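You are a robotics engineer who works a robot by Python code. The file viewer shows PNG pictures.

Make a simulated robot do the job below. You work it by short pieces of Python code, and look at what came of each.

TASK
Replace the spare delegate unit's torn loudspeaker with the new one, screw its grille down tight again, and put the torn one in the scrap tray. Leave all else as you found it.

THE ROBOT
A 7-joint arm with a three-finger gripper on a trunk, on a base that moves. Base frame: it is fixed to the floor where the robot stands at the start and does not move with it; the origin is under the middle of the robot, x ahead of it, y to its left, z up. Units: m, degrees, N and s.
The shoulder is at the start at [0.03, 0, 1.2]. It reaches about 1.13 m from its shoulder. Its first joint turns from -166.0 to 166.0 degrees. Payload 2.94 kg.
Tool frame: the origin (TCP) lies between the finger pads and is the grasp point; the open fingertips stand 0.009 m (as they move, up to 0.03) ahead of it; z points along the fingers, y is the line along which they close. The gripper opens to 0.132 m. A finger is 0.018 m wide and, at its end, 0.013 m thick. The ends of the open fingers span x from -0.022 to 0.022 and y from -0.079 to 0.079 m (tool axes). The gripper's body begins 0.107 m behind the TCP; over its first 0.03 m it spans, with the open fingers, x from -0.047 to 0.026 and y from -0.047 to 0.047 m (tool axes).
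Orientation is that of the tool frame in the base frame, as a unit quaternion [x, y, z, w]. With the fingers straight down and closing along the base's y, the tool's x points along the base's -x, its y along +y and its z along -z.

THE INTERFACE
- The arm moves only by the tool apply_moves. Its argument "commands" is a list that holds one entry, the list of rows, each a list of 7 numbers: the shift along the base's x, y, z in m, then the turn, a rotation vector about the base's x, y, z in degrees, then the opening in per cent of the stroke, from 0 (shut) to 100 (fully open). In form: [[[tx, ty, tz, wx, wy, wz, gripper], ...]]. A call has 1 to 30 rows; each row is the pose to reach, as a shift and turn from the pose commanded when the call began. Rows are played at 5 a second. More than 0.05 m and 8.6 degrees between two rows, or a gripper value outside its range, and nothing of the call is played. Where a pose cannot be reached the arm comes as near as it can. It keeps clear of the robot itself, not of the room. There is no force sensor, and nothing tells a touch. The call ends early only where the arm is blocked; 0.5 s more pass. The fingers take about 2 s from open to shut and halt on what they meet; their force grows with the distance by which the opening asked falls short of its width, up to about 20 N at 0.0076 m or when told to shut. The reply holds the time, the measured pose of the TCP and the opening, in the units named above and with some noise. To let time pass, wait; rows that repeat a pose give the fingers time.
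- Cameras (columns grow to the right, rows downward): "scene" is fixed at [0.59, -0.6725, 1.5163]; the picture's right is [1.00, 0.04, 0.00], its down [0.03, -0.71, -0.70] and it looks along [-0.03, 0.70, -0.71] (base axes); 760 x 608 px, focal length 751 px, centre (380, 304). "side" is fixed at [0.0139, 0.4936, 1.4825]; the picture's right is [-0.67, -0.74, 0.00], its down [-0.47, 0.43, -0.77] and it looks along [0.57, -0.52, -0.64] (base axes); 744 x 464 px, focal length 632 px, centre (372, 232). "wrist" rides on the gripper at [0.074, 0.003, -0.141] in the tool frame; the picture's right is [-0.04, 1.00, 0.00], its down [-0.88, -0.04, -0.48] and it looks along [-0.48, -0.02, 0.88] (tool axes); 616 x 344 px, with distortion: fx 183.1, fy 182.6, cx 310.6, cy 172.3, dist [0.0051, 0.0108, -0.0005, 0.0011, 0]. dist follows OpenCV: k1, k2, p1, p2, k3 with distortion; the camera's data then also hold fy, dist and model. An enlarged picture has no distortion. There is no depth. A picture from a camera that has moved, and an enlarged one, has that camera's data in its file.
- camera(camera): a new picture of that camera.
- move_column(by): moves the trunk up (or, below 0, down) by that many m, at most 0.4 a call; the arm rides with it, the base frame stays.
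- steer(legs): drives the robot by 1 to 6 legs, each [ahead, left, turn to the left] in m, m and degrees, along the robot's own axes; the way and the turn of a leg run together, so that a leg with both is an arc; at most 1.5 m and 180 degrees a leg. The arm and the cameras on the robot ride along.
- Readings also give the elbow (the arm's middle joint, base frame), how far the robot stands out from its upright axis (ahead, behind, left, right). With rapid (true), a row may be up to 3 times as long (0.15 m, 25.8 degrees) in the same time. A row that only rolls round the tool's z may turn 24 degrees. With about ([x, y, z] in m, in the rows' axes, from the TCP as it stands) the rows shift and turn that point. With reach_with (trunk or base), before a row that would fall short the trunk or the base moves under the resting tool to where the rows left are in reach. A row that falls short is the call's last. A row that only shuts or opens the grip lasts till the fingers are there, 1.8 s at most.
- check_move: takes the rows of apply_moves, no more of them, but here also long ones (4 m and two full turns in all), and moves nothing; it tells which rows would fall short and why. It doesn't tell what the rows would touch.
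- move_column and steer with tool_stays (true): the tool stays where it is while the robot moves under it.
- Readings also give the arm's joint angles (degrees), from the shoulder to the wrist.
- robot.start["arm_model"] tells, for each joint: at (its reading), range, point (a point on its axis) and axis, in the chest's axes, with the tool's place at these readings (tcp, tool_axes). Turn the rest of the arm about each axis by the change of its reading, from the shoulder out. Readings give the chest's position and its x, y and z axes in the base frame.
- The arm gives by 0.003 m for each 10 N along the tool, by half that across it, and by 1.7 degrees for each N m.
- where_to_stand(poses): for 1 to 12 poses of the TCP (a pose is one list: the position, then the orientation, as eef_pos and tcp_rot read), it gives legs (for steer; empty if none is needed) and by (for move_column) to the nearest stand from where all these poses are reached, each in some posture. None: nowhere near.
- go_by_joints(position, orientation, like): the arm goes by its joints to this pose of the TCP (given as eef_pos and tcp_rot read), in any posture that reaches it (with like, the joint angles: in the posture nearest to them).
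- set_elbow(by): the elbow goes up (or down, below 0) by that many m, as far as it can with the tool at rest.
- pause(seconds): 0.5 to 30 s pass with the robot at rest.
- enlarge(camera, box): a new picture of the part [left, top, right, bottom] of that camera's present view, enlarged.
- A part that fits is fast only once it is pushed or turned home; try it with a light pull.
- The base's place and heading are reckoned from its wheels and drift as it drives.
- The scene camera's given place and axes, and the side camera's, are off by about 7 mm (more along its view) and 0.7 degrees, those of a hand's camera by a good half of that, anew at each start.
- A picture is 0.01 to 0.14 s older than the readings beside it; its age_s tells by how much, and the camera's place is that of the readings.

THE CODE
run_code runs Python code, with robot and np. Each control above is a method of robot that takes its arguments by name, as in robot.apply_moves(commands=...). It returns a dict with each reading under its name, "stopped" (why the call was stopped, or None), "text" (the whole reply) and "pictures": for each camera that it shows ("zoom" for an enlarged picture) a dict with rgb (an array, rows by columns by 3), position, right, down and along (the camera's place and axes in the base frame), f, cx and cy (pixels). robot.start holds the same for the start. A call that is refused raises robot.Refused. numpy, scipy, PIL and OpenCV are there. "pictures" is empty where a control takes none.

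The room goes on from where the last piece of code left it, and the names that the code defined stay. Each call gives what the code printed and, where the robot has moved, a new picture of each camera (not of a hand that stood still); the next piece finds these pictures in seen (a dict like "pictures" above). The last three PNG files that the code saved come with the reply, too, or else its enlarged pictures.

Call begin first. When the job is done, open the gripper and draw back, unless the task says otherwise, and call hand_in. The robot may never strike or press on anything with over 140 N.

Request:
begin()

```text
The code runs in /workdir/runs/start0.
t: 0.0
eef_pos: [0.3422, -0.4039, 0.9808]
tcp_rot: [0.0, 1.0, 0.001, 0.0]
opening: 0.1319
joint angles: [52.4, 15.0, 24.5, 105.0, 0.1, 35.5, -52.4]
elbow: [0.1706, -0.1814, 1.5607]
trunk travel left (down, up): [-0.264, 0.276]
robot x, y, heading: [-0.0017, 0.001, -0.1]
stands out: [0.407, 0.27, 0.27, 0.492]
chest position: [0.0032, -0.0029, 1.1988]
chest axes: [[1.0, 0.0, -0.0029], [0.0, 1.0, 0.0022], [0.0029, -0.0022, 1.0]]
at 0 s; pictures: scene, wrist, side
```

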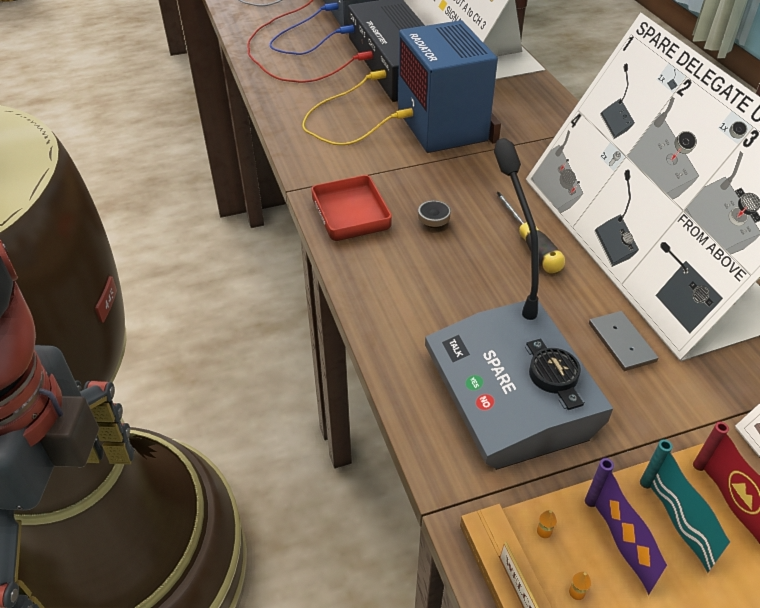

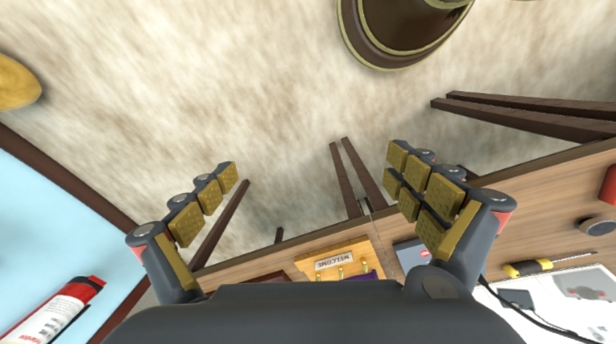

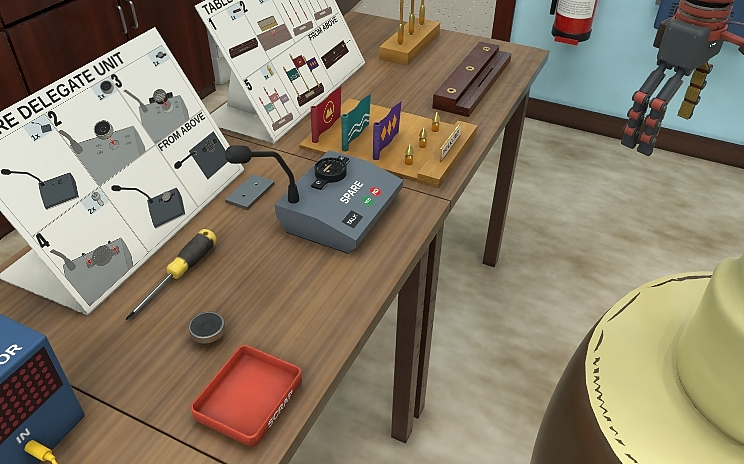

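```python
from PIL import Image
import cv2
def sv(p,name):
    Image.fromarray(p['rgb']).save(name)
print(robot.start.keys())
print(robot.start['arm_model'])
r=robot.enlarge(camera='side',box=[0,20,250,320]); sv(r['pictures']['zoom'],'a.png'); print(r['pictures']['zoom']['rgb'].shape, r['text'])
r=robot.enlarge(camera='scene',box=[490,310,630,430]); sv(r['pictures']['zoom'],'b.png')
r=robot.enlarge(camera='scene',box=[520,0,760,360]); sv(r['pictures']['zoom'],'c.png')
```

```text
dict_keys(['stopped', 'text', 't', 'eef_pos', 'tcp_rot', 'opening', 'joint angles', 'elbow', 'trunk travel left (down, up)', 'robot x, y, heading', 'stands out', 'chest position', 'chest axes', 'pictures', 'arm_model'])
{'at': [52.37, 14.96, 24.46, 104.98, 0.07, 35.48, -52.43], 'range': [[-164.0, 164.0], [-84.0, 118.0], [-26.0, 95.0], [2.0, 147.0], [-164.0, 164.0], [-115.0, 115.0], [-172.0, 172.0]], 'point': [[0.027, 0.0022, -0.1769], [0.0265, 0.0026, 0.0011], [0.0611, -0.0427, 0.2174], [0.167, -0.1802, 0.3643], [0.2348, -0.2681, 0.2815], [0.3353, -0.398, 0.0538], [0.3356, -0.3982, -0.0162]], 'axis': [[0.0029, -0.0022, -1.0], [0.792, 0.6105, 0.001], [0.792, 0.6105, 0.001], [0.792, 0.6105, 0.001], [0.3578, -0.4628, -0.8111], [0.7926, 0.6098, 0.0017], [0.0048, -0.0034, -1.0]], 'slides': [False, False, False, False, False, False, False], 'tcp': [0.3365, -0.3989, -0.2142], 'tool_axes': [[-1.0, 0.0, -0.0048], [0.0, 1.0, -0.0034], [0.0048, -0.0034, -1.0]]}
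(464, 744, 3) 1.55 times; it has an f, cx and cy of its own
at 0 s; pictures: a.png, b.png, c.png
```

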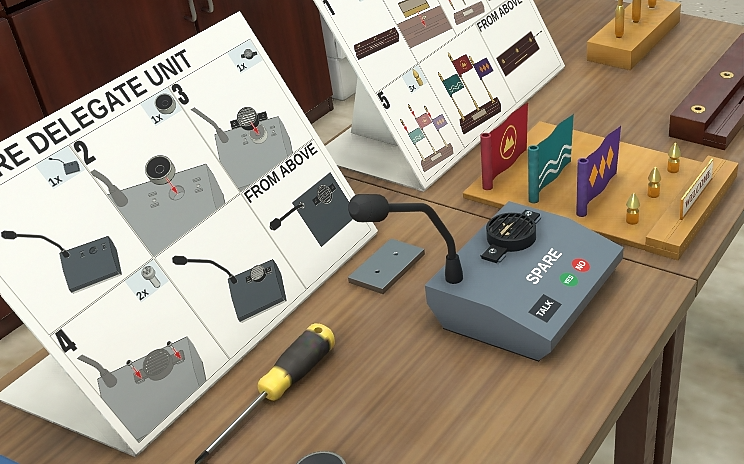

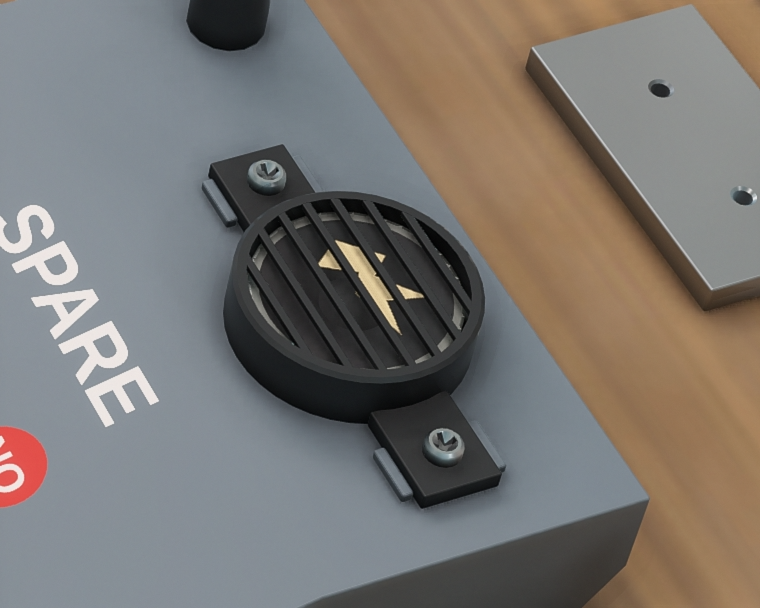

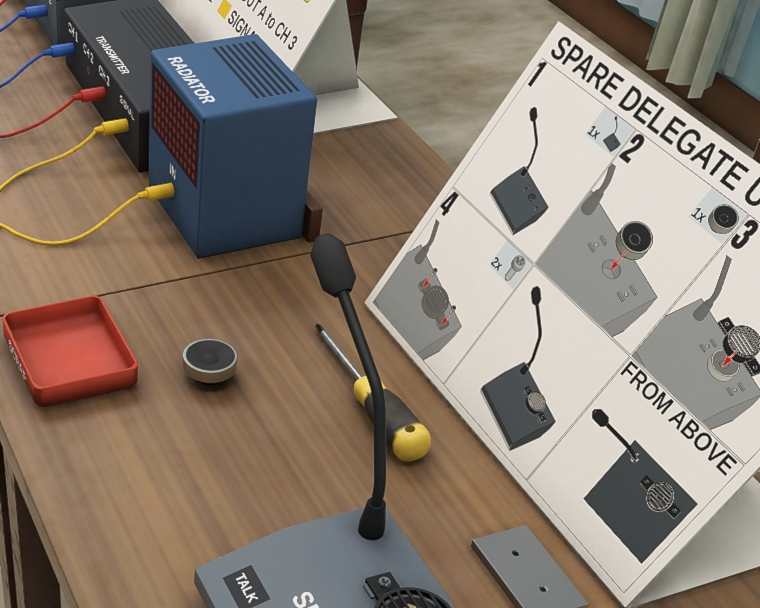

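```python
r=robot.enlarge(camera='side',box=[60,60,220,160]); sv(r['pictures']['zoom'],'a.png')
r=robot.enlarge(camera='side',box=[10,180,160,310]); sv(r['pictures']['zoom'],'b.png')
r=robot.enlarge(camera='side',box=[110,215,260,355]); sv(r['pictures']['zoom'],'c.png')
```

```text
at 0 s; pictures: a.png, b.png, c.png
```

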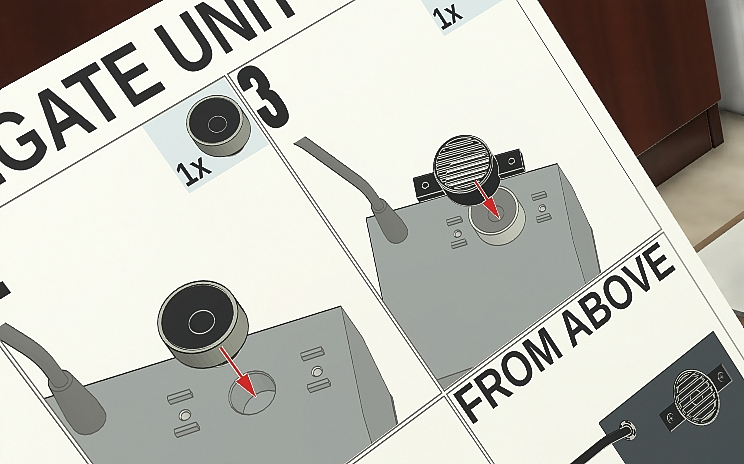

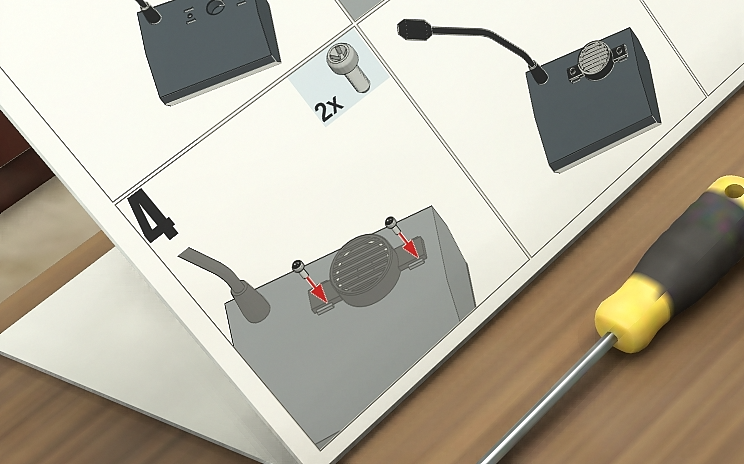

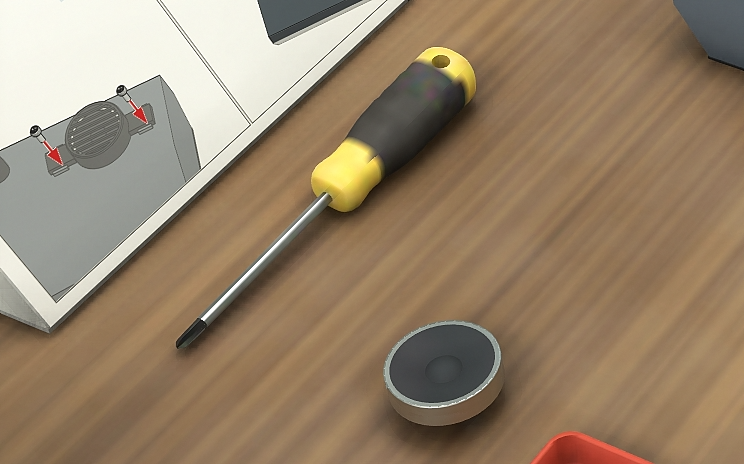

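```python
r=robot.enlarge(camera='scene',box=[400,170,526,270]); sv(r['pictures']['zoom'],'a.png')
r=robot.enlarge(camera='scene',box=[470,180,596,280]); sv(r['pictures']['zoom'],'b.png')
r=robot.enlarge(camera='side',box=[270,135,394,212]); sv(r['pictures']['zoom'],'c.png')
```

```text
at 0 s; pictures: a.png, b.png, c.png
```

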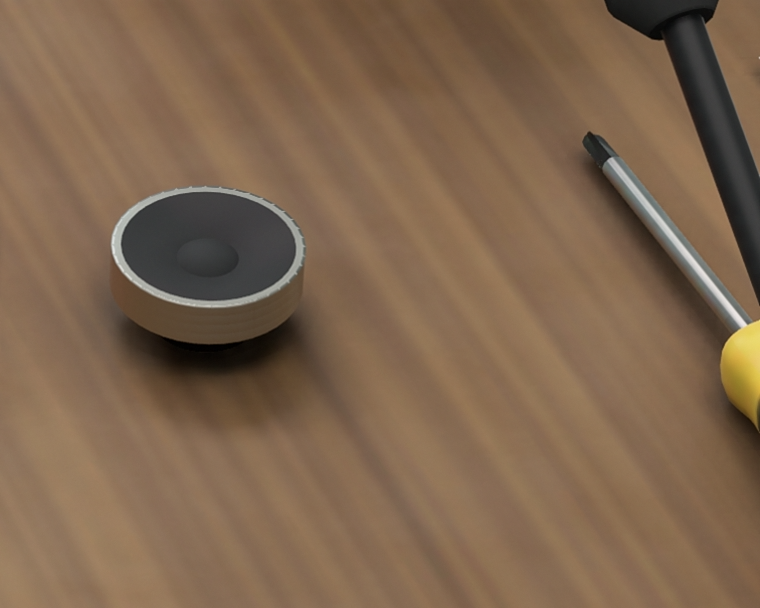

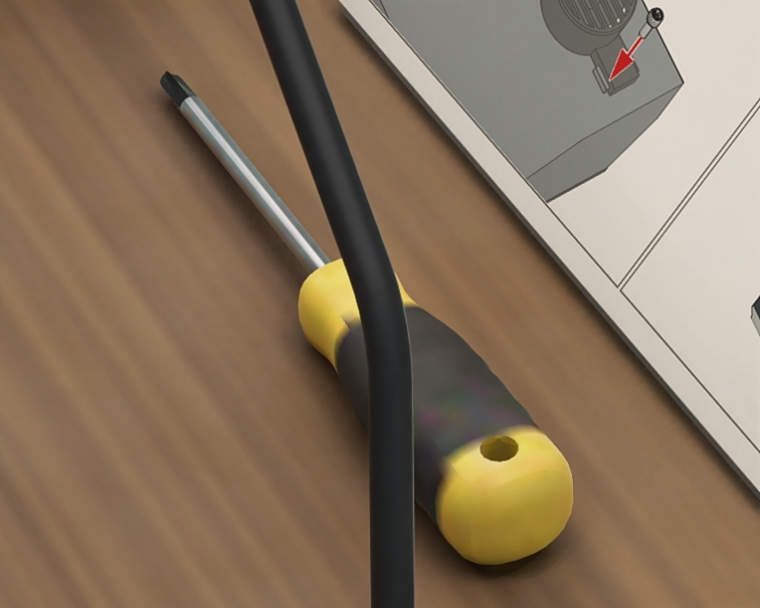

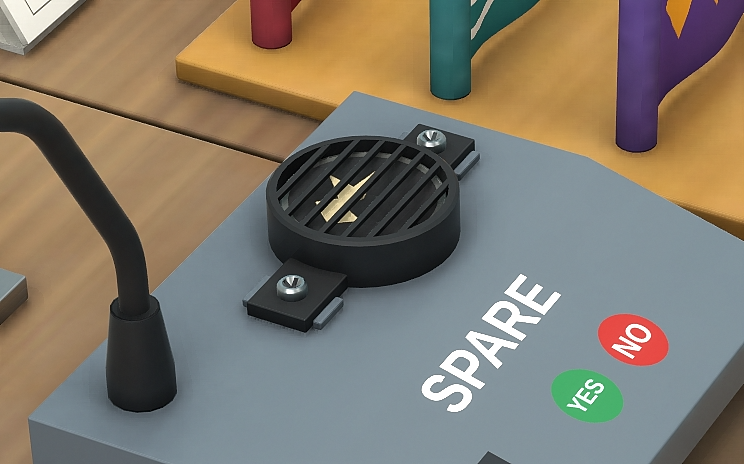

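```python
from scipy.spatial.transform import Rotation as Rot
np.set_printoptions(precision=4,suppress=True,linewidth=150)
def ray(p,u,v):
    if p.get('dist') is not None:
        K=np.array([[p['f'],0,p['cx']],[0,p.get('fy',p['f']),p['cy']],[0,0,1]])
        x,y=cv2.undistortPoints(np.array([[[u,v]]],float),K,np.array(p['dist'],float))[0,0]
    else:
        x=(u-p['cx'])/p['f']; y=(v-p['cy'])/p['f']
    d=np.array(p['right'])*x+np.array(p['down'])*y+np.array(p['along'])
    return np.array(p['position'],float),d/np.linalg.norm(d)
def proj(p,X):
    d=np.array(X)-np.array(p['position'])
    z=d@np.array(p['along'])
    return np.array([p['cx']+p['f']*(d@np.array(p['right']))/z,p['cy']+p.get('fy',p['f'])*(d@np.array(p['down']))/z])
def tri(*rays):
    A=np.zeros((3,3));b=np.zeros(3)
    for o,d in rays:
        M=np.eye(3)-np.outer(d,d);A+=M;b+=M@o
    X=np.linalg.solve(A,b)
    e=[np.linalg.norm((np.eye(3)-np.outer(d,d))@(X-o)) for o,d in rays]
    return X,np.array(e)
def onz(r,z):
    o,d=r; return o+d*(z-o[2])/d[2]
S0=robot.start['pictures']
for k in S0: print(k,{a:b for a,b in S0[k].items() if a!='rgb'})
def zoom(cam,box):
    return robot.enlarge(camera=cam,box=[int(b) for b in box])['pictures']['zoom']
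za=zoom('scene',[490,310,630,430]); zb=zoom('side',[270,135,394,212])
print({a:b for a,b in za.items() if a!='rgb'})
print('screw L',tri(ray(za,267,171),ray(zb,291,281)))
print('screw R',tri(ray(za,444,441),ray(zb,431,136)))
print('corner',tri(ray(za,649,499),ray(zb,355,91)))
print('grille top',tri(ray(za,358,281),ray(zb,362,190)))
sc,sd=S0['scene'],S0['side']
zc=zoom('scene',[400,170,526,270]); zd=zoom('side',[110,215,260,355]); ze=zoom('scene',[470,180,596,280])
print('new spk',tri(ray(zc,208,246),ray(zd,443,364)))
print('tip',tri(ray(zc,588,133),ray(zd,178,347)))
print('shaft root',tri(ray(ze,320,270),ray(zd,327,197)))
print('hole handle',tri(ray(ze,499,447),ray(zd,441,61)))
print('mic',tri(ray(sc,507,156),ray(sd,238,154)))
print('mic base',tri(ray(sc,530,312),ray(sd,293,198)))
print('tray',tri(ray(sc,352,210),ray(sd,247,398)))
print('plate h',tri(ray(sc,615,327),ray(sd,245,196)),tri(ray(sc,632,348),ray(sd,255,184)))
print('sheet bl',tri(ray(sc,527,178),ray(sd,87,314)),'br',tri(ray(sc,683,359),ray(sd,244,172)))
print('sheet tl',tri(ray(sc,642,12),ray(sd,0,150)))
```

```text
scene {'position': array([ 0.59  , -0.6725,  1.5163]), 'right': array([0.9992, 0.0388, 0.    ]), 'down': array([ 0.0277, -0.7135, -0.7001]), 'along': array([-0.0272,  0.6996, -0.714 ]), 'f': 750.7, 'cx': 380.0, 'cy': 304.0, 'age_s': 0.023}
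wrist {'position': array([ 0.2675, -0.4012,  1.1212]), 'right': array([0.0444, 0.999 , 0.0009]), 'down': array([ 0.8788, -0.0395,  0.4757]), 'along': array([ 0.4752, -0.0203, -0.8796]), 'f': 183.1, 'cx': 310.6, 'cy': 172.3, 'fy': 182.6, 'dist': array([ 0.0051,  0.0108, -0.0005,  0.0011,  0.    ]), 'model': 'radial', 'age_s': 0.027}
side {'position': array([0.0139, 0.4936, 1.4825]), 'right': array([-0.6735, -0.7392,  0.    ]), 'down': array([-0.4748,  0.4326, -0.7664]), 'along': array([ 0.5666, -0.5162, -0.6423]), 'f': 632.5, 'cx': 372.0, 'cy': 232.0, 'age_s': 0.031}
{'position': array([ 0.59  , -0.6725,  1.5163]), 'right': array([0.9992, 0.0388, 0.    ]), 'down': array([ 0.0277, -0.7135, -0.7001]), 'along': array([-0.0272,  0.6996, -0.714 ]), 'f': 3803.6, 'cx': -532.0, 'cy': -30.4, 'age_s': 0.023}
screw L (array([ 0.7594, -0.057 ,  0.8267]), array([0.0004, 0.0004]))
screw R (array([ 0.7905, -0.1377,  0.8272]), array([0.0004, 0.0004]))
corner (array([ 0.8374, -0.1452,  0.8182]), array([0.0006, 0.0006]))
grille top (array([ 0.7749, -0.0969,  0.8336]), array([0., 0.]))
new spk (array([0.6386, 0.2534, 0.7827]), array([0.0005, 0.0005]))
tip (array([0.7447, 0.3311, 0.7642]), array([0.0005, 0.0005]))
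shaft root (array([0.7764, 0.2356, 0.7747]), array([0.0007, 0.0007]))
hole handle (array([0.8088, 0.1494, 0.7921]), array([0.0008, 0.0008]))
mic (array([0.717 , 0.1153, 0.9807]), array([0.0002, 0.0002]))
mic base (array([0.7568, 0.0019, 0.8215]), array([0.0005, 0.0005]))
tray (array([0.507 , 0.2748, 0.7617]), array([0.0015, 0.0015]))
plate h (array([0.8805, 0.027 , 0.7706]), array([0.0001, 0.0001])) (array([ 0.8975, -0.0086,  0.7708]), array([0.0017, 0.0017]))
sheet bl (array([0.7967, 0.3705, 0.7641]), array([0.0002, 0.0002])) br (array([ 0.9607, -0.0214,  0.7632]), array([0.0015, 0.0015]))
sheet tl (array([0.9116, 0.3789, 1.0286]), array([0.02, 0.02]))
at 0 s; pictures: 013_zoom.png, 014_zoom.png, 015_zoom.png
```

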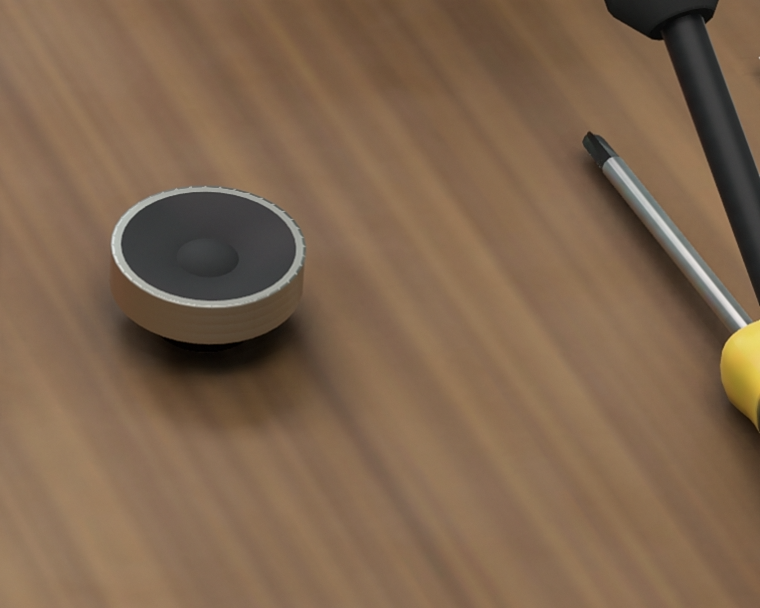

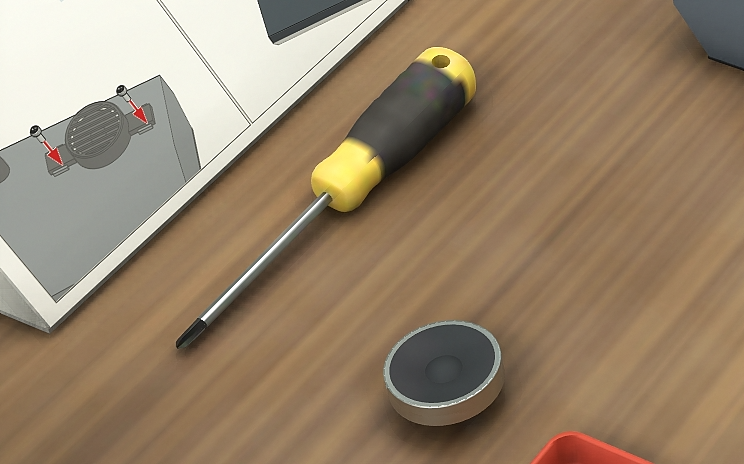

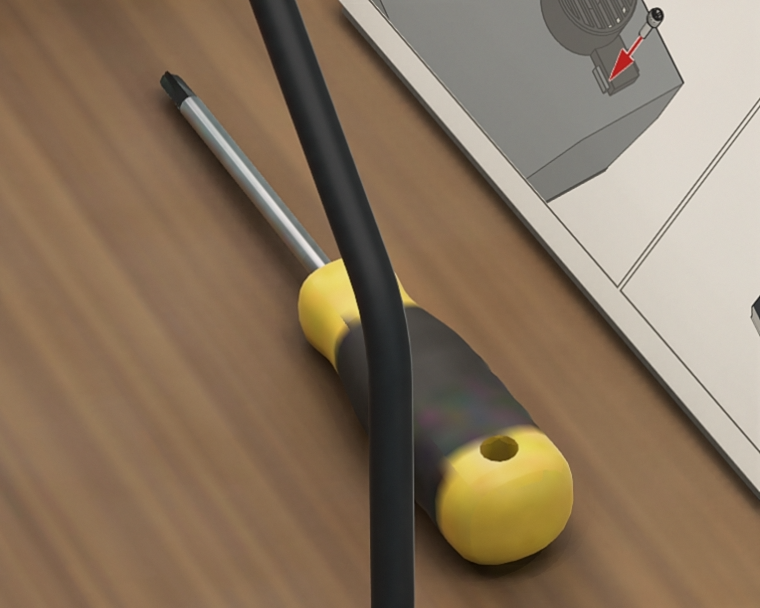

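```python
for uv in [(287,191),(422,514),(350,345)]: print('edge scene',onz(ray(sc,*uv),0.76))
for uv in [(445,217),(283,463)]: print('edge side',onz(ray(sd,*uv),0.76))
print('sheet top side',tri(ray(sd,154,28),ray(sc,760,85)))
for n,uv in dict(a=(426,337),b=(485,455),c=(612,408),d=(531,297)).items(): print(n,onz(ray(sc,*uv),0.80))
r=robot.enlarge(camera='side',box=[580,0,744,170]); sv(r['pictures']['zoom'],'a.png')
r=robot.enlarge(camera='wrist',box=[360,120,540,300]); sv(r['pictures']['zoom'],'b.png')
r=robot.enlarge(camera='scene',box=[0,330,200,608]); sv(r['pictures']['zoom'],'c.png')
```

```text
edge scene [0.3972 0.3243 0.76  ]
edge scene [ 0.6203 -0.2551  0.76  ]
edge scene [ 0.524  -0.0099  0.76  ]
edge side [ 0.5929 -0.2146  0.76  ]
edge side [0.3962 0.2945 0.76  ]
sheet top side (array([0.9754, 0.0914, 1.0901]), array([0.0064, 0.0064]))
a [ 0.6239 -0.0275  0.8   ]
b [ 0.689 -0.202  0.8  ]
c [ 0.8421 -0.1313  0.8   ]
d [0.7657 0.0505 0.8   ]
at 0 s; pictures: a.png, b.png, c.png
```

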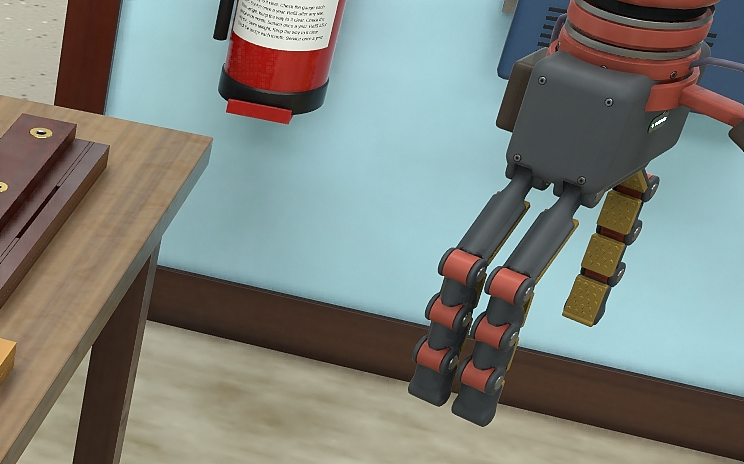

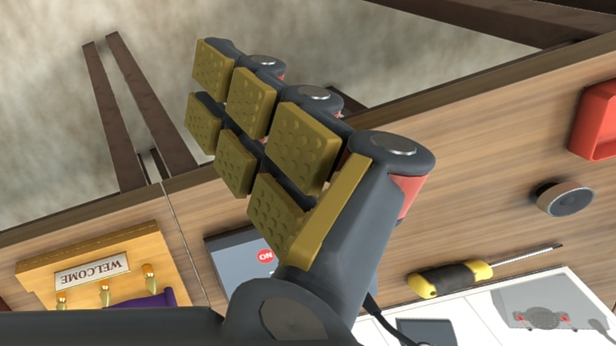

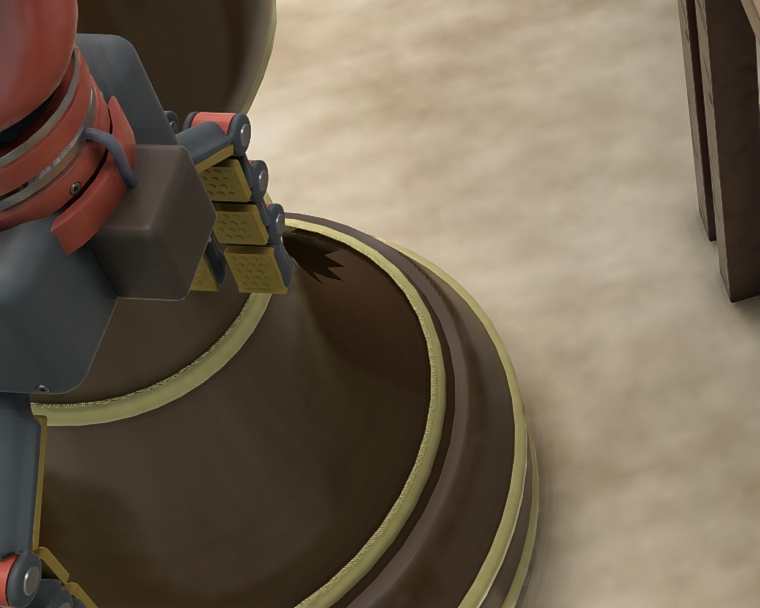

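```python
w=S0['wrist']
for uv in [(40,90),(5,60),(0,140),(130,230),(245,182),(335,143),(435,103),(400,70)]: print(uv,onz(ray(w,*uv),0.0))
th=np.radians(21.1)
N=np.array([np.cos(th),np.sin(th),0]); L=np.array([-np.sin(th),np.cos(th),0]); Z=np.array([0,0,1.])
def T(n,l,z): return n*N+l*L+z*Z
def nl(p): return np.array([p@N,p@L,p[2]])
def Rxz(x,z):
    z=np.array(z,float);z/=np.linalg.norm(z);x=np.array(x,float);x=x-z*(x@z);x/=np.linalg.norm(x)
    return Rot.from_matrix(np.c_[x,np.cross(z,x),z])
def pose(p,R): return [float(a) for a in list(p)+list(R.as_quat())]
Rd=Rxz(-N,-Z); Rh=Rxz(Z,N)
poses=[pose(T(.688,-.327,1.0),Rd),pose(T(.688,-.413,1.0),Rd),pose(T(.831,-.29,.95),Rd),pose(T(.57,.074,.8),Rd),pose(T(.81,-.11,.78),Rxz(-L,-Z)),pose(T(.47,-.1,.78),Rh)]
r=robot.where_to_stand(poses=poses); print(r['text'])
r=robot.camera(camera='wrist'); print(r.keys())
```

```text
(40, 90) [ 0.3084 -1.8521  0.    ]
(5, 60) [ 0.1812 -1.8964  0.    ]
(0, 140) [ 0.574  -2.2596  0.    ]
(130, 230) [ 1.3489 -1.9402  0.    ]
(245, 182) [ 0.9314 -0.9003  0.    ]
(335, 143) [ 0.6666 -0.2616  0.    ]
(435, 103) [0.4527 0.3055 0.    ]
(400, 70) [0.2756 0.0745 0.    ]
legs: [[0.15, 0.15, 0.0]]
by: 0.1
dict_keys(['stopped', 'text', 'taken', 'pictures'])
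at 0 s; pictures: scene, wrist, side
```

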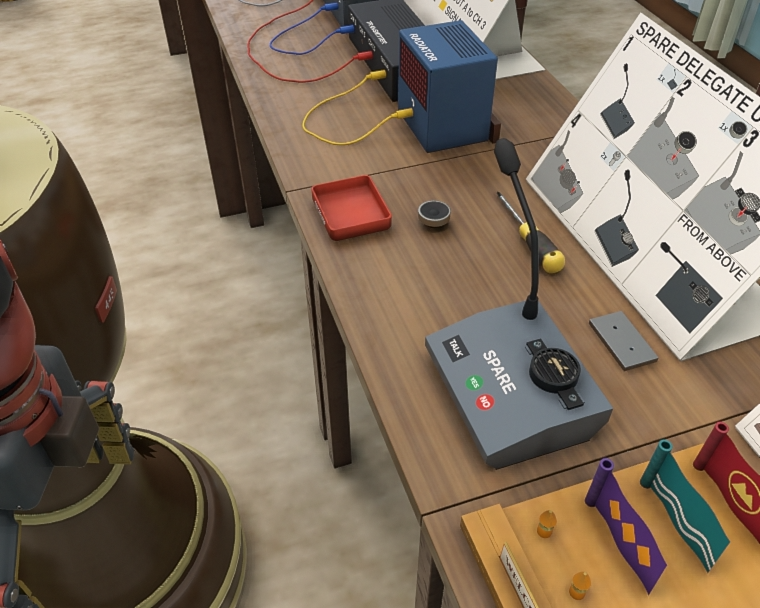

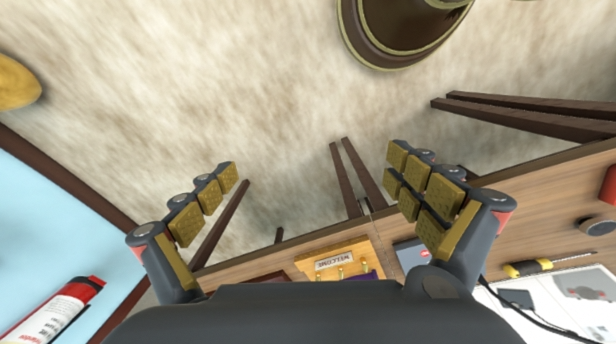

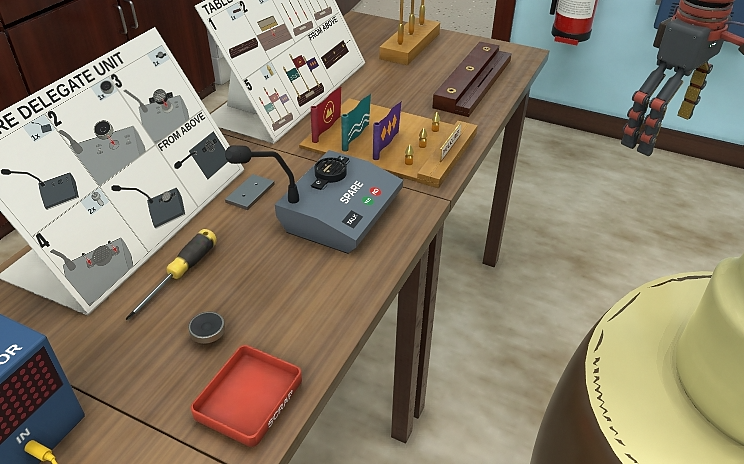

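```python
from scipy.optimize import least_squares
AM=robot.start['arm_model']
q0=np.array(AM['at']);PT=np.array(AM['point']);AX=np.array(AM['axis']);AX/=np.linalg.norm(AX,axis=1)[:,None]
RNG=np.array(AM['range']);TCP0=np.array(AM['tcp']);RT0=Rot.from_matrix(np.array(AM['tool_axes']).T)
def fk(q):
    R=Rot.identity();t=np.zeros(3);pts=[]
    for i in range(7):
        pts.append(R.apply(PT[i])+t)
        Ri=Rot.from_rotvec(AX[i]*np.radians(q[i]-q0[i]))
        t=R.apply(PT[i]-Ri.apply(PT[i]))+t;R=R*Ri
    return R.apply(TCP0)+t,R*RT0,np.array(pts)
def ik(p,R,chest,head=0,seed=None):
    H=Rot.from_euler('z',head,degrees=True)
    pl=H.inv().apply(p-chest);Rl=H.inv()*R
    if seed is None:
        seed=q0.copy();seed[0]=-np.degrees(np.arctan2(pl[1],pl[0]));seed[6]=0
    def f(q):
        a,b,_=fk(q);return np.r_[(a-pl)*100,(b*Rl.inv()).as_rotvec()*30,(q-seed)*1e-4]
    s=least_squares(f,np.clip(seed,RNG[:,0]+1,RNG[:,1]-1),bounds=(RNG[:,0],RNG[:,1]))
    return s.x.round(0),round(np.linalg.norm(s.fun[:6]),2)
for n0,l0 in [(0.08,-0.45),(0.1,-0.42),(0.05,-0.35)]:
    ch=T(n0,l0,1.2);print(n0,l0,ch)
    for P in poses: print(ik(np.array(P[:3]),Rot.from_quat(P[3:]),ch,21.1))
```

```text
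0.08 -0.45 [ 0.2366 -0.391   1.2   ]
(array([-12.,  24.,  20.,  92.,   0.,  44.,  12.]), np.float64(0.0))
(array([-3., 23., 20., 94.,  0., 43.,  3.]), np.float64(0.0))
(array([-12.,  49.,  11.,  66.,   0.,  54.,  12.]), np.float64(0.0))
(array([-48.,  54.,  17.,  70.,   0.,  39.,  48.]), np.float64(0.0))
(array([-26.,  70.,   8.,  52.,   0.,  50., -64.]), np.float64(0.0))
(array([ -75.,   65.,   42.,   85., -105.,   93.,   12.]), np.float64(0.0))
0.1 -0.42 [ 0.2445 -0.3558  1.2   ]
(array([-9., 21., 21., 96.,  0., 42.,  9.]), np.float64(0.0))
(array([-0., 20., 21., 97.,  0., 41.,  0.]), np.float64(0.0))
(array([-10.,  45.,  13.,  71.,   0.,  51.,  10.]), np.float64(0.0))
(array([-48.,  49.,  21.,  76.,   0.,  34.,  48.]), np.float64(0.0))
(array([-24.,  64.,  12.,  59.,   0.,  45., -66.]), np.float64(0.0))
(array([ -77.,   64.,   44.,   88., -103.,   93.,   16.]), np.float64(0.0))
0.05 -0.35 [ 0.1726 -0.3085  1.2   ]
(array([-2., 27., 19., 89.,  0., 45.,  2.]), np.float64(0.0))
(array([ 6., 27., 19., 89.,  0., 46., -6.]), np.float64(0.0))
(array([-4., 51., 10., 63.,  0., 56.,  4.]), np.float64(0.0))
(array([-41.,  48.,  22.,  78.,   0.,  33.,  40.]), np.float64(0.0))
(array([-18.,  68.,  10.,  54.,   0.,  48., -72.]), np.float64(0.0))
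(array([ -63.,   63.,   49.,   90., -115.,   99.,   20.]), np.float64(0.0))
at 0 s; pictures: none, as the robot has not moved
```

```python
class St: pass
st=St(); st.p=np.array(robot.start['eef_pos'],float); st.R=Rxz([-1,0,0],[0,0,-1]); st.g=100.; st.r=robot.start
def rep(r,tag=''):
    st.r=r
    mp=np.array(r['eef_pos']);mR=Rot.from_quat(r['tcp_rot'])
    print(tag,'t',r['t'],'nl',nl(mp),'err mm',(nl(mp-st.p)*1000).round(1),'rot err',np.degrees(nl((mR*st.R.inv()).as_rotvec())).round(2),'open',r['opening'],'q',r['joint angles'],'STOP:'+str(r['stopped']) if r['stopped'] else '')
    if r['stopped']: print(r['text'])
def play(seq,quiet=False,**kw):
    # seq: list of (p,R,g) absolute
    for i in range(0,len(seq),30):
        ch=seq[i:i+30];rows=[];prev=np.zeros(3)
        for p,R,g in ch:
            w=(R*st.R.inv()).as_rotvec()
            a=np.linalg.norm(w)
            if a>1e-6:
                alt=w*(a-2*np.pi)/a
                if np.linalg.norm(alt-prev)<np.linalg.norm(w-prev): w=alt
            prev=w
            rows.append([float(x) for x in list(p-st.p)+list(np.degrees(w))+[g]])
        r=robot.apply_moves(commands=[rows],**kw)
        st.p,st.R,st.g=np.array(ch[-1][0]),ch[-1][1],ch[-1][2]
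        st.r=r
        if r['stopped']:
            rep(r); raise RuntimeError('stopped')
    if not quiet: rep(r)
    return r
def seg(p0,R0,p1,R1,g,v=0.03,wv=7.,ease=True):
    w=(R1*R0.inv()).as_rotvec();d=np.linalg.norm(p1-p0);a=np.degrees(np.linalg.norm(w))
    n=max(d/v,a/wv)
    if ease and n>2:
        n=int(np.ceil(n))+2
        wt=np.ones(n);wt[0]=wt[-1]=0.3;wt[1]=wt[-2]=0.7
        s=np.cumsum(wt)/wt.sum()
    else:
        n=max(1,int(np.ceil(n)));s=np.arange(1,n+1)/n
    return [(p0+(p1-p0)*k,Rot.from_rotvec(w*k)*R0,g) for k in s]
def go(p=None,R=None,g=None,v=0.03,wv=7.,hold=0,quiet=False):
    p=st.p if p is None else np.array(p,float);R=st.R if R is None else R;g=st.g if g is None else g
    return play(seg(st.p,st.R,p,R,g,v,wv)+[(p,R,g)]*hold,quiet)
def chk(p,R):
    r=robot.check_move(commands=[[[float(x) for x in list(p-st.p)+list(np.degrees((R*st.R.inv()).as_rotvec()))+[st.g]]]]);print(r['text'])
r=go([0.42,-0.05,1.08]);print(r['text'])
r=robot.steer(legs=[[0.237,-0.391,0]]);print(r['text'])
```

```text
t 4.2 nl [ 0.3734 -0.1937  1.0821] err mm [-0.4  4.1  2.1] rot err [0. 0. 0.] open 0.1319 q [7.1, -6.4, 22.3, 121.1, 0.1, 42.9, -7.2] 
t: 4.2
eef_pos: [0.4181, -0.0463, 1.0821]
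tcp_rot: [0.0, 1.0, 0.0, 0.0]
opening: 0.1319
joint angles: [7.1, -6.4, 22.3, 121.1, 0.1, 42.9, -7.2]
elbow: [0.1051, -0.0081, 1.623]
joints allow a turn about the tool's z of: [180.0, -160.0]
trunk travel left (down, up): [-0.264, 0.276]
robot x, y, heading: [-0.0017, 0.001, -0.1]
stands out: [0.476, 0.27, 0.275, 0.27]
chest position: [0.0046, 0.0001, 1.1997]
chest axes: [[1.0, 0.0, -0.0028], [0.0, 1.0, -0.0006], [0.0028, 0.0006, 1.0]]
t: 7.5
eef_pos: [0.651, -0.4471, 1.0813]
tcp_rot: [0.003, 1.0, 0.0, -0.002]
opening: 0.1319
joint angles: [7.2, -6.3, 22.3, 121.0, 0.1, 43.0, -7.2]
elbow: [0.3391, -0.4085, 1.6253]
trunk travel left (down, up): [-0.264, 0.276]
robot x, y, heading: [0.2338, -0.3975, -0.3]
stands out: [0.477, 0.288, 0.274, 0.27]
chest position: [0.2365, -0.3954, 1.1997]
chest axes: [[1.0, -0.0052, -0.0032], [0.0052, 1.0, -0.0004], [0.0032, 0.0004, 1.0]]
at 7 s; pictures: scene, wrist, side
```

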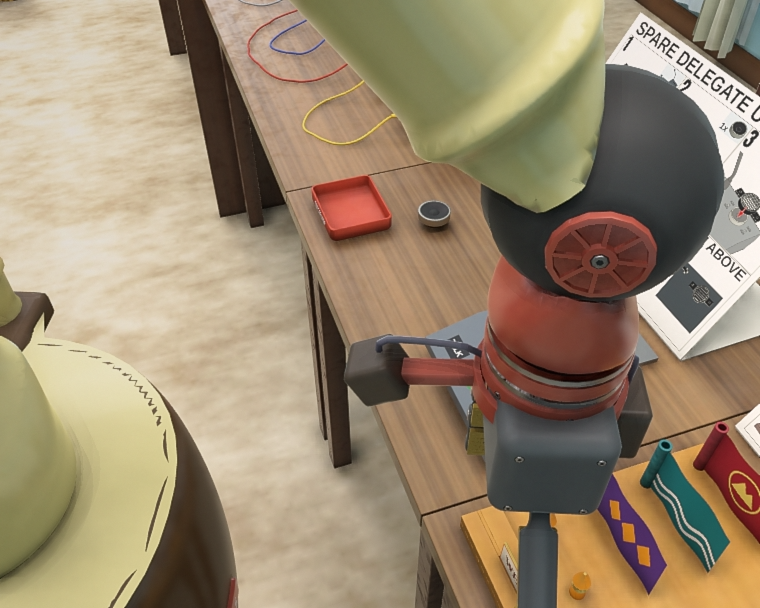

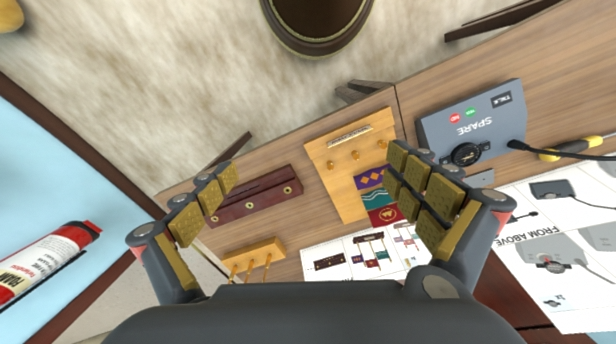

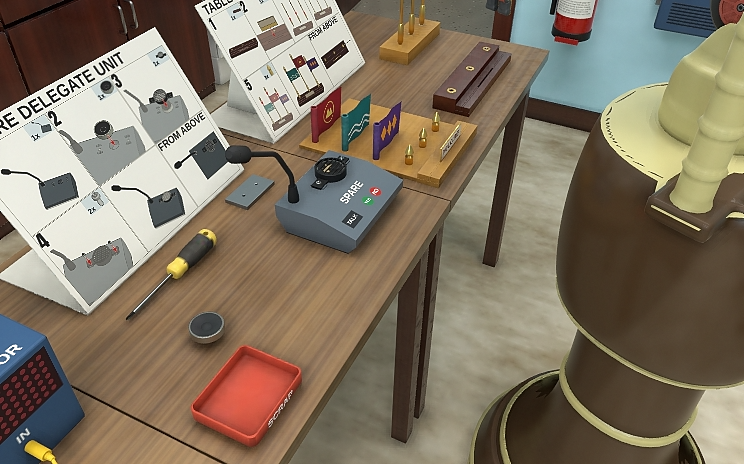

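```python
def meas(n=3):
    ps=[];qs=[]
    for i in range(n):
        r=robot.pause(seconds=0.5);ps.append(r['eef_pos']);qs.append(r['tcp_rot'])
    st.r=r
    return np.mean(ps,0),Rot.from_quat(qs).mean(),np.array(ps)
p,R,ps=meas(4);print(ps)
st.p,st.R=p,R
go(T(0.54,-0.12,1.08),Rxz(-N,-Z))
go(T(0.54,-0.12,0.86),g=23,hold=8)
print(st.r['text'])
```

```text
[[ 0.651  -0.446   1.0811]
 [ 0.6509 -0.446   1.0811]
 [ 0.6509 -0.4461  1.0811]
 [ 0.6509 -0.4461  1.0811]]
 t 14.7 nl [ 0.5411 -0.1206  1.0807] err mm [ 1.1 -0.6  0.7] rot err [0.  0.  0.1] open 0.1319 q [-59.5, 12.9, 19.6, 97.0, 0.0, 50.1, 38.0] 
 t 18.5 nl [ 0.5388 -0.1193  0.8614] err mm [-1.2  0.7  1.4] rot err [ 0.02  0.11 -0.01] open 0.0306 q [-59.6, 28.5, 30.1, 93.3, 0.0, 27.8, 38.2] 
t: 18.5
eef_pos: [0.5456, 0.0827, 0.8614]
tcp_rot: [-0.183, 0.983, 0.0, -0.001]
opening: 0.0306
joint angles: [-59.6, 28.5, 30.1, 93.3, 0.0, 27.8, 38.2]
elbow: [0.4248, -0.1221, 1.4806]
joints allow a turn about the tool's z of: [130.0, -210.0]
trunk travel left (down, up): [-0.264, 0.276]
robot x, y, heading: [0.2337, -0.3974, -0.3]
stands out: [0.373, 0.288, 0.546, 0.27]
chest position: [0.236, -0.3898, 1.1982]
chest axes: [[1.0, -0.0051, -0.0029], [0.0051, 1.0, -0.005], [0.0029, 0.0049, 1.0]]
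at 19 s; pictures: scene, wrist, side
```

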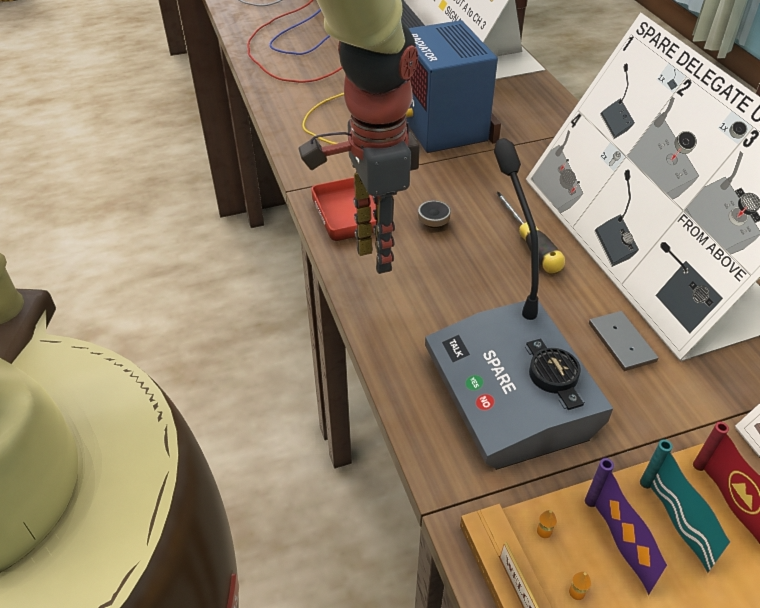

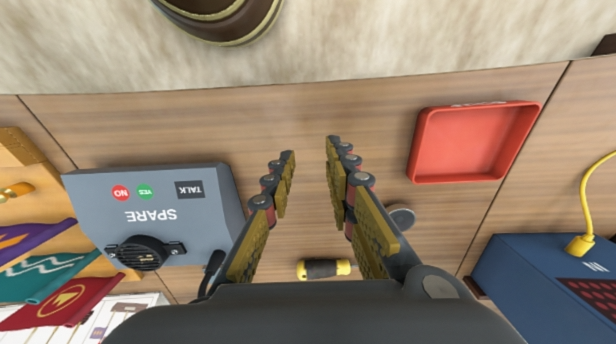

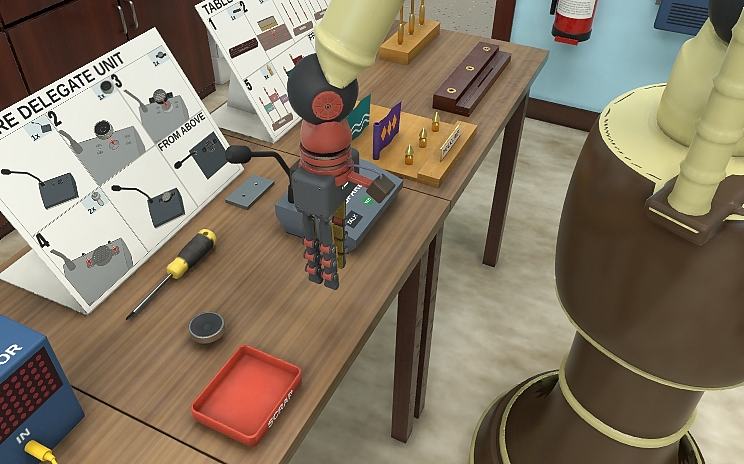

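```python
def zat(cam,X,mag=6.0):
    p=S0[cam] if cam!='wrist' else robot.camera(camera='wrist')['pictures']['wrist']
    h,w=p['rgb'].shape[:2]
    u,v=proj(p,X);hw,hh=w/mag/2,h/mag/2
    u=min(max(u,hw),w-hw);v=min(max(v,hh),h-hh)
    return zoom(cam,[round(u-hw),round(v-hh),round(u+hw),round(v+hh)])
def tool(v,r=None):
    r=r or st.r
    return np.array(r['eef_pos'])+Rot.from_quat(r['tcp_rot']).apply(v)
z1=zat('scene',tool([0,0,0]),5);z2=zat('side',tool([0,0,0]),5)
sv(z1,'a.png');sv(z2,'b.png')
z3=zoom('wrist',[200,110,420,250]);sv(z3,'c.png')
for v in ([0,0,0],[0.009,-0.0153,0.028],[-0.009,-0.0153,0.028],[0.022,0.0153,0.028],[-0.022,0.0153,0.028]): print(v,proj(z1,tool(v)),proj(z2,tool(v)),proj(z3,tool(v)))
```

```text
[0, 0, 0] [378.2986 304.4435] [371.0564 233.2406] [312.6039 151.9674]
[0.009, -0.0153, 0.028] [365.2034 426.4116] [426.4153 280.3411] [272.8356  99.9086]
[-0.009, -0.0153, 0.028] [428.845  411.7941] [373.4603 261.7916] [276.3407 140.474 ]
[0.022, 0.0153, 0.028] [284.8836 364.5546] [415.583  359.7154] [350.214  64.898]
[-0.022, 0.0153, 0.028] [437.7315 330.2275] [284.0096 312.2686] [350.1394 165.0057]
at 19 s; pictures: a.png, b.png, c.png
```

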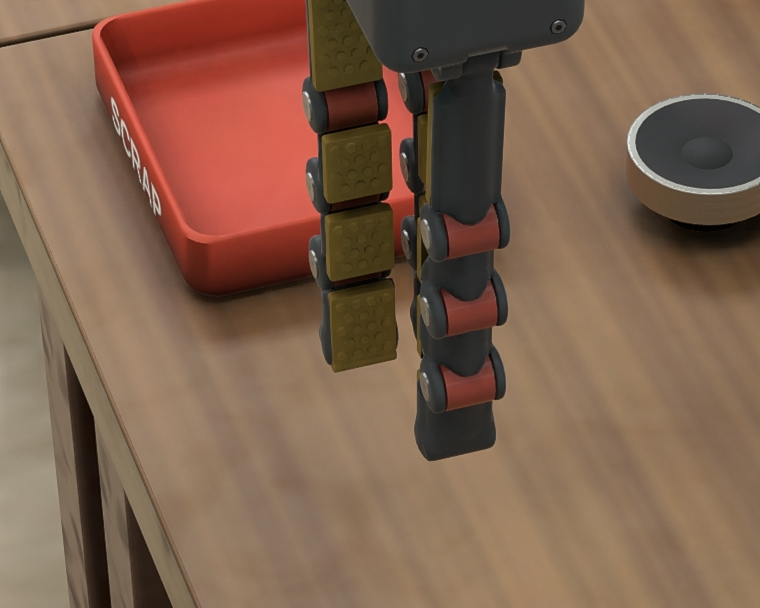

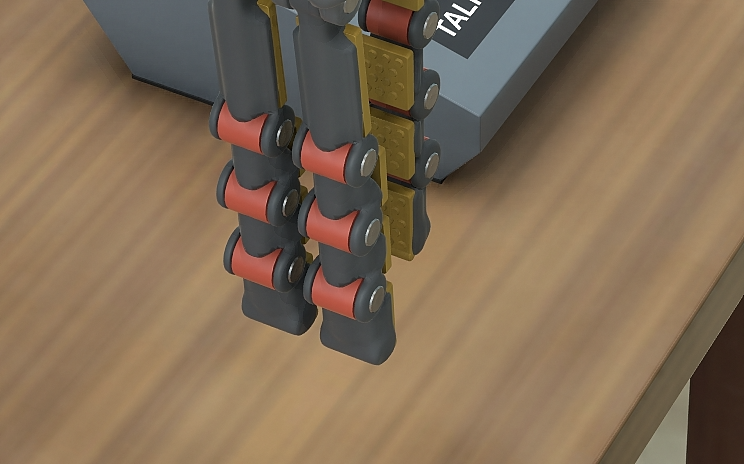

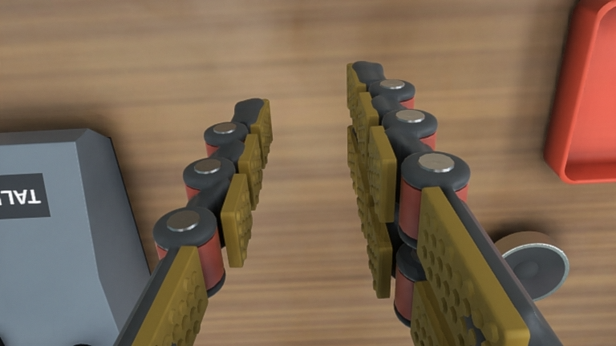

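```python
def intool(X,r=None):
    r=r or st.r
    return Rot.from_quat(r['tcp_rot']).inv().apply(np.array(X)-np.array(r['eef_pos']))
A=[(426,233),(426,313),(425,388),(309,104),(311,185),(314,262)]
B=[(427,24),(431,96),(433,166),(369,162),(373,232),(377,299)]
C=[(183,219),(207,165),(225,128),(436,162),(410,116),(393,84)]
for a,b,c in zip(A,B,C):
    X,e=tri(ray(z1,*a),ray(z2,*b));print(intool(X),e,proj(z3,X),c)
print('pad corner',intool(tri(ray(z1,333,372),ray(z2,396,345))[0]))
print('thumb corner',intool(onz(ray(z2,411,260),tool([0,0,0.028])[2])))
```

```text
[-0.0003 -0.036  -0.0523] [0.0009 0.0009] [169.8396 256.8966] (183, 219)
[-0.0001 -0.0359 -0.0257] [0.0012 0.0012] [194.2297 196.6833] (207, 165)
[ 0.     -0.0351  0.0008] [0.0014 0.0014] [213.4296 154.3773] (225, 128)
[ 0.0126  0.0228 -0.0519] [0.0019 0.0019] [408.0239 205.7601] (436, 162)
[ 0.0126  0.0224 -0.0255] [0.0017 0.0017] [389.2792 152.5608] (410, 116)
[0.0125 0.022  0.0007] [0.0017 0.0017] [376.2183 116.1092] (393, 84)
pad corner [0.0112 0.0101 0.0304]
thumb corner [ 0.0006 -0.0211  0.028 ]
at 19 s; pictures: none, as the robot has not moved
```

```python
CAL=[]  # (picture data, pixel, feature name, reading)
def nop(p): return {k:v for k,v in p.items() if k!='rgb'}
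names=['t1','t2','t3','f1','f2','f3']
for nm,a,b,c in zip(names,A,B,C):
    CAL+= [('scene',nop(z1),a,nm,nop(st.r)),('side',nop(z2),b,nm,nop(st.r)),('wrist',nop(z3),c,nm,nop(st.r))]
OFF=T(-0.0105,0.0066,0)
go(T(0.56,-0.10,1.08))
Rs=Rxz(-L,-Z)
go(T(0.795,-0.09,1.08),Rs)
go(T(0.795,-0.09,0.89),v=0.025)
z1=zat('scene',tool([0,0,0.03]),4);z2=zat('side',tool([0,0,0.03]),4)
sv(z1,'a.png');sv(z2,'b.png')
z3=zoom('wrist',[200,110,420,290]);sv(z3,'c.png')
```

```text
t 20.9 nl [ 0.562  -0.1002  1.0805] err mm [ 2.  -0.2  0.5] rot err [ 0.    0.   -0.01] open 0.0306 q [-59.8, 16.1, 19.7, 91.9, 0.0, 52.0, 38.4] 
 t 24.3 nl [ 0.7957 -0.0896  1.082 ] err mm [0.7 0.4 2. ] rot err [0.22 0.29 0.18] open 0.0306 q [-49.7, 48.1, 7.1, 52.7, 0.3, 71.8, -61.9] 
 t 26.7 nl [ 0.7942 -0.0918  0.8909] err mm [-0.8 -1.8  0.9] rot err [0.19 0.13 0.09] open 0.0306 q [-49.6, 56.6, 13.7, 53.2, 0.3, 56.2, -61.9]
at 27 s; pictures: scene, wrist, side, a.png, b.png, c.png
```

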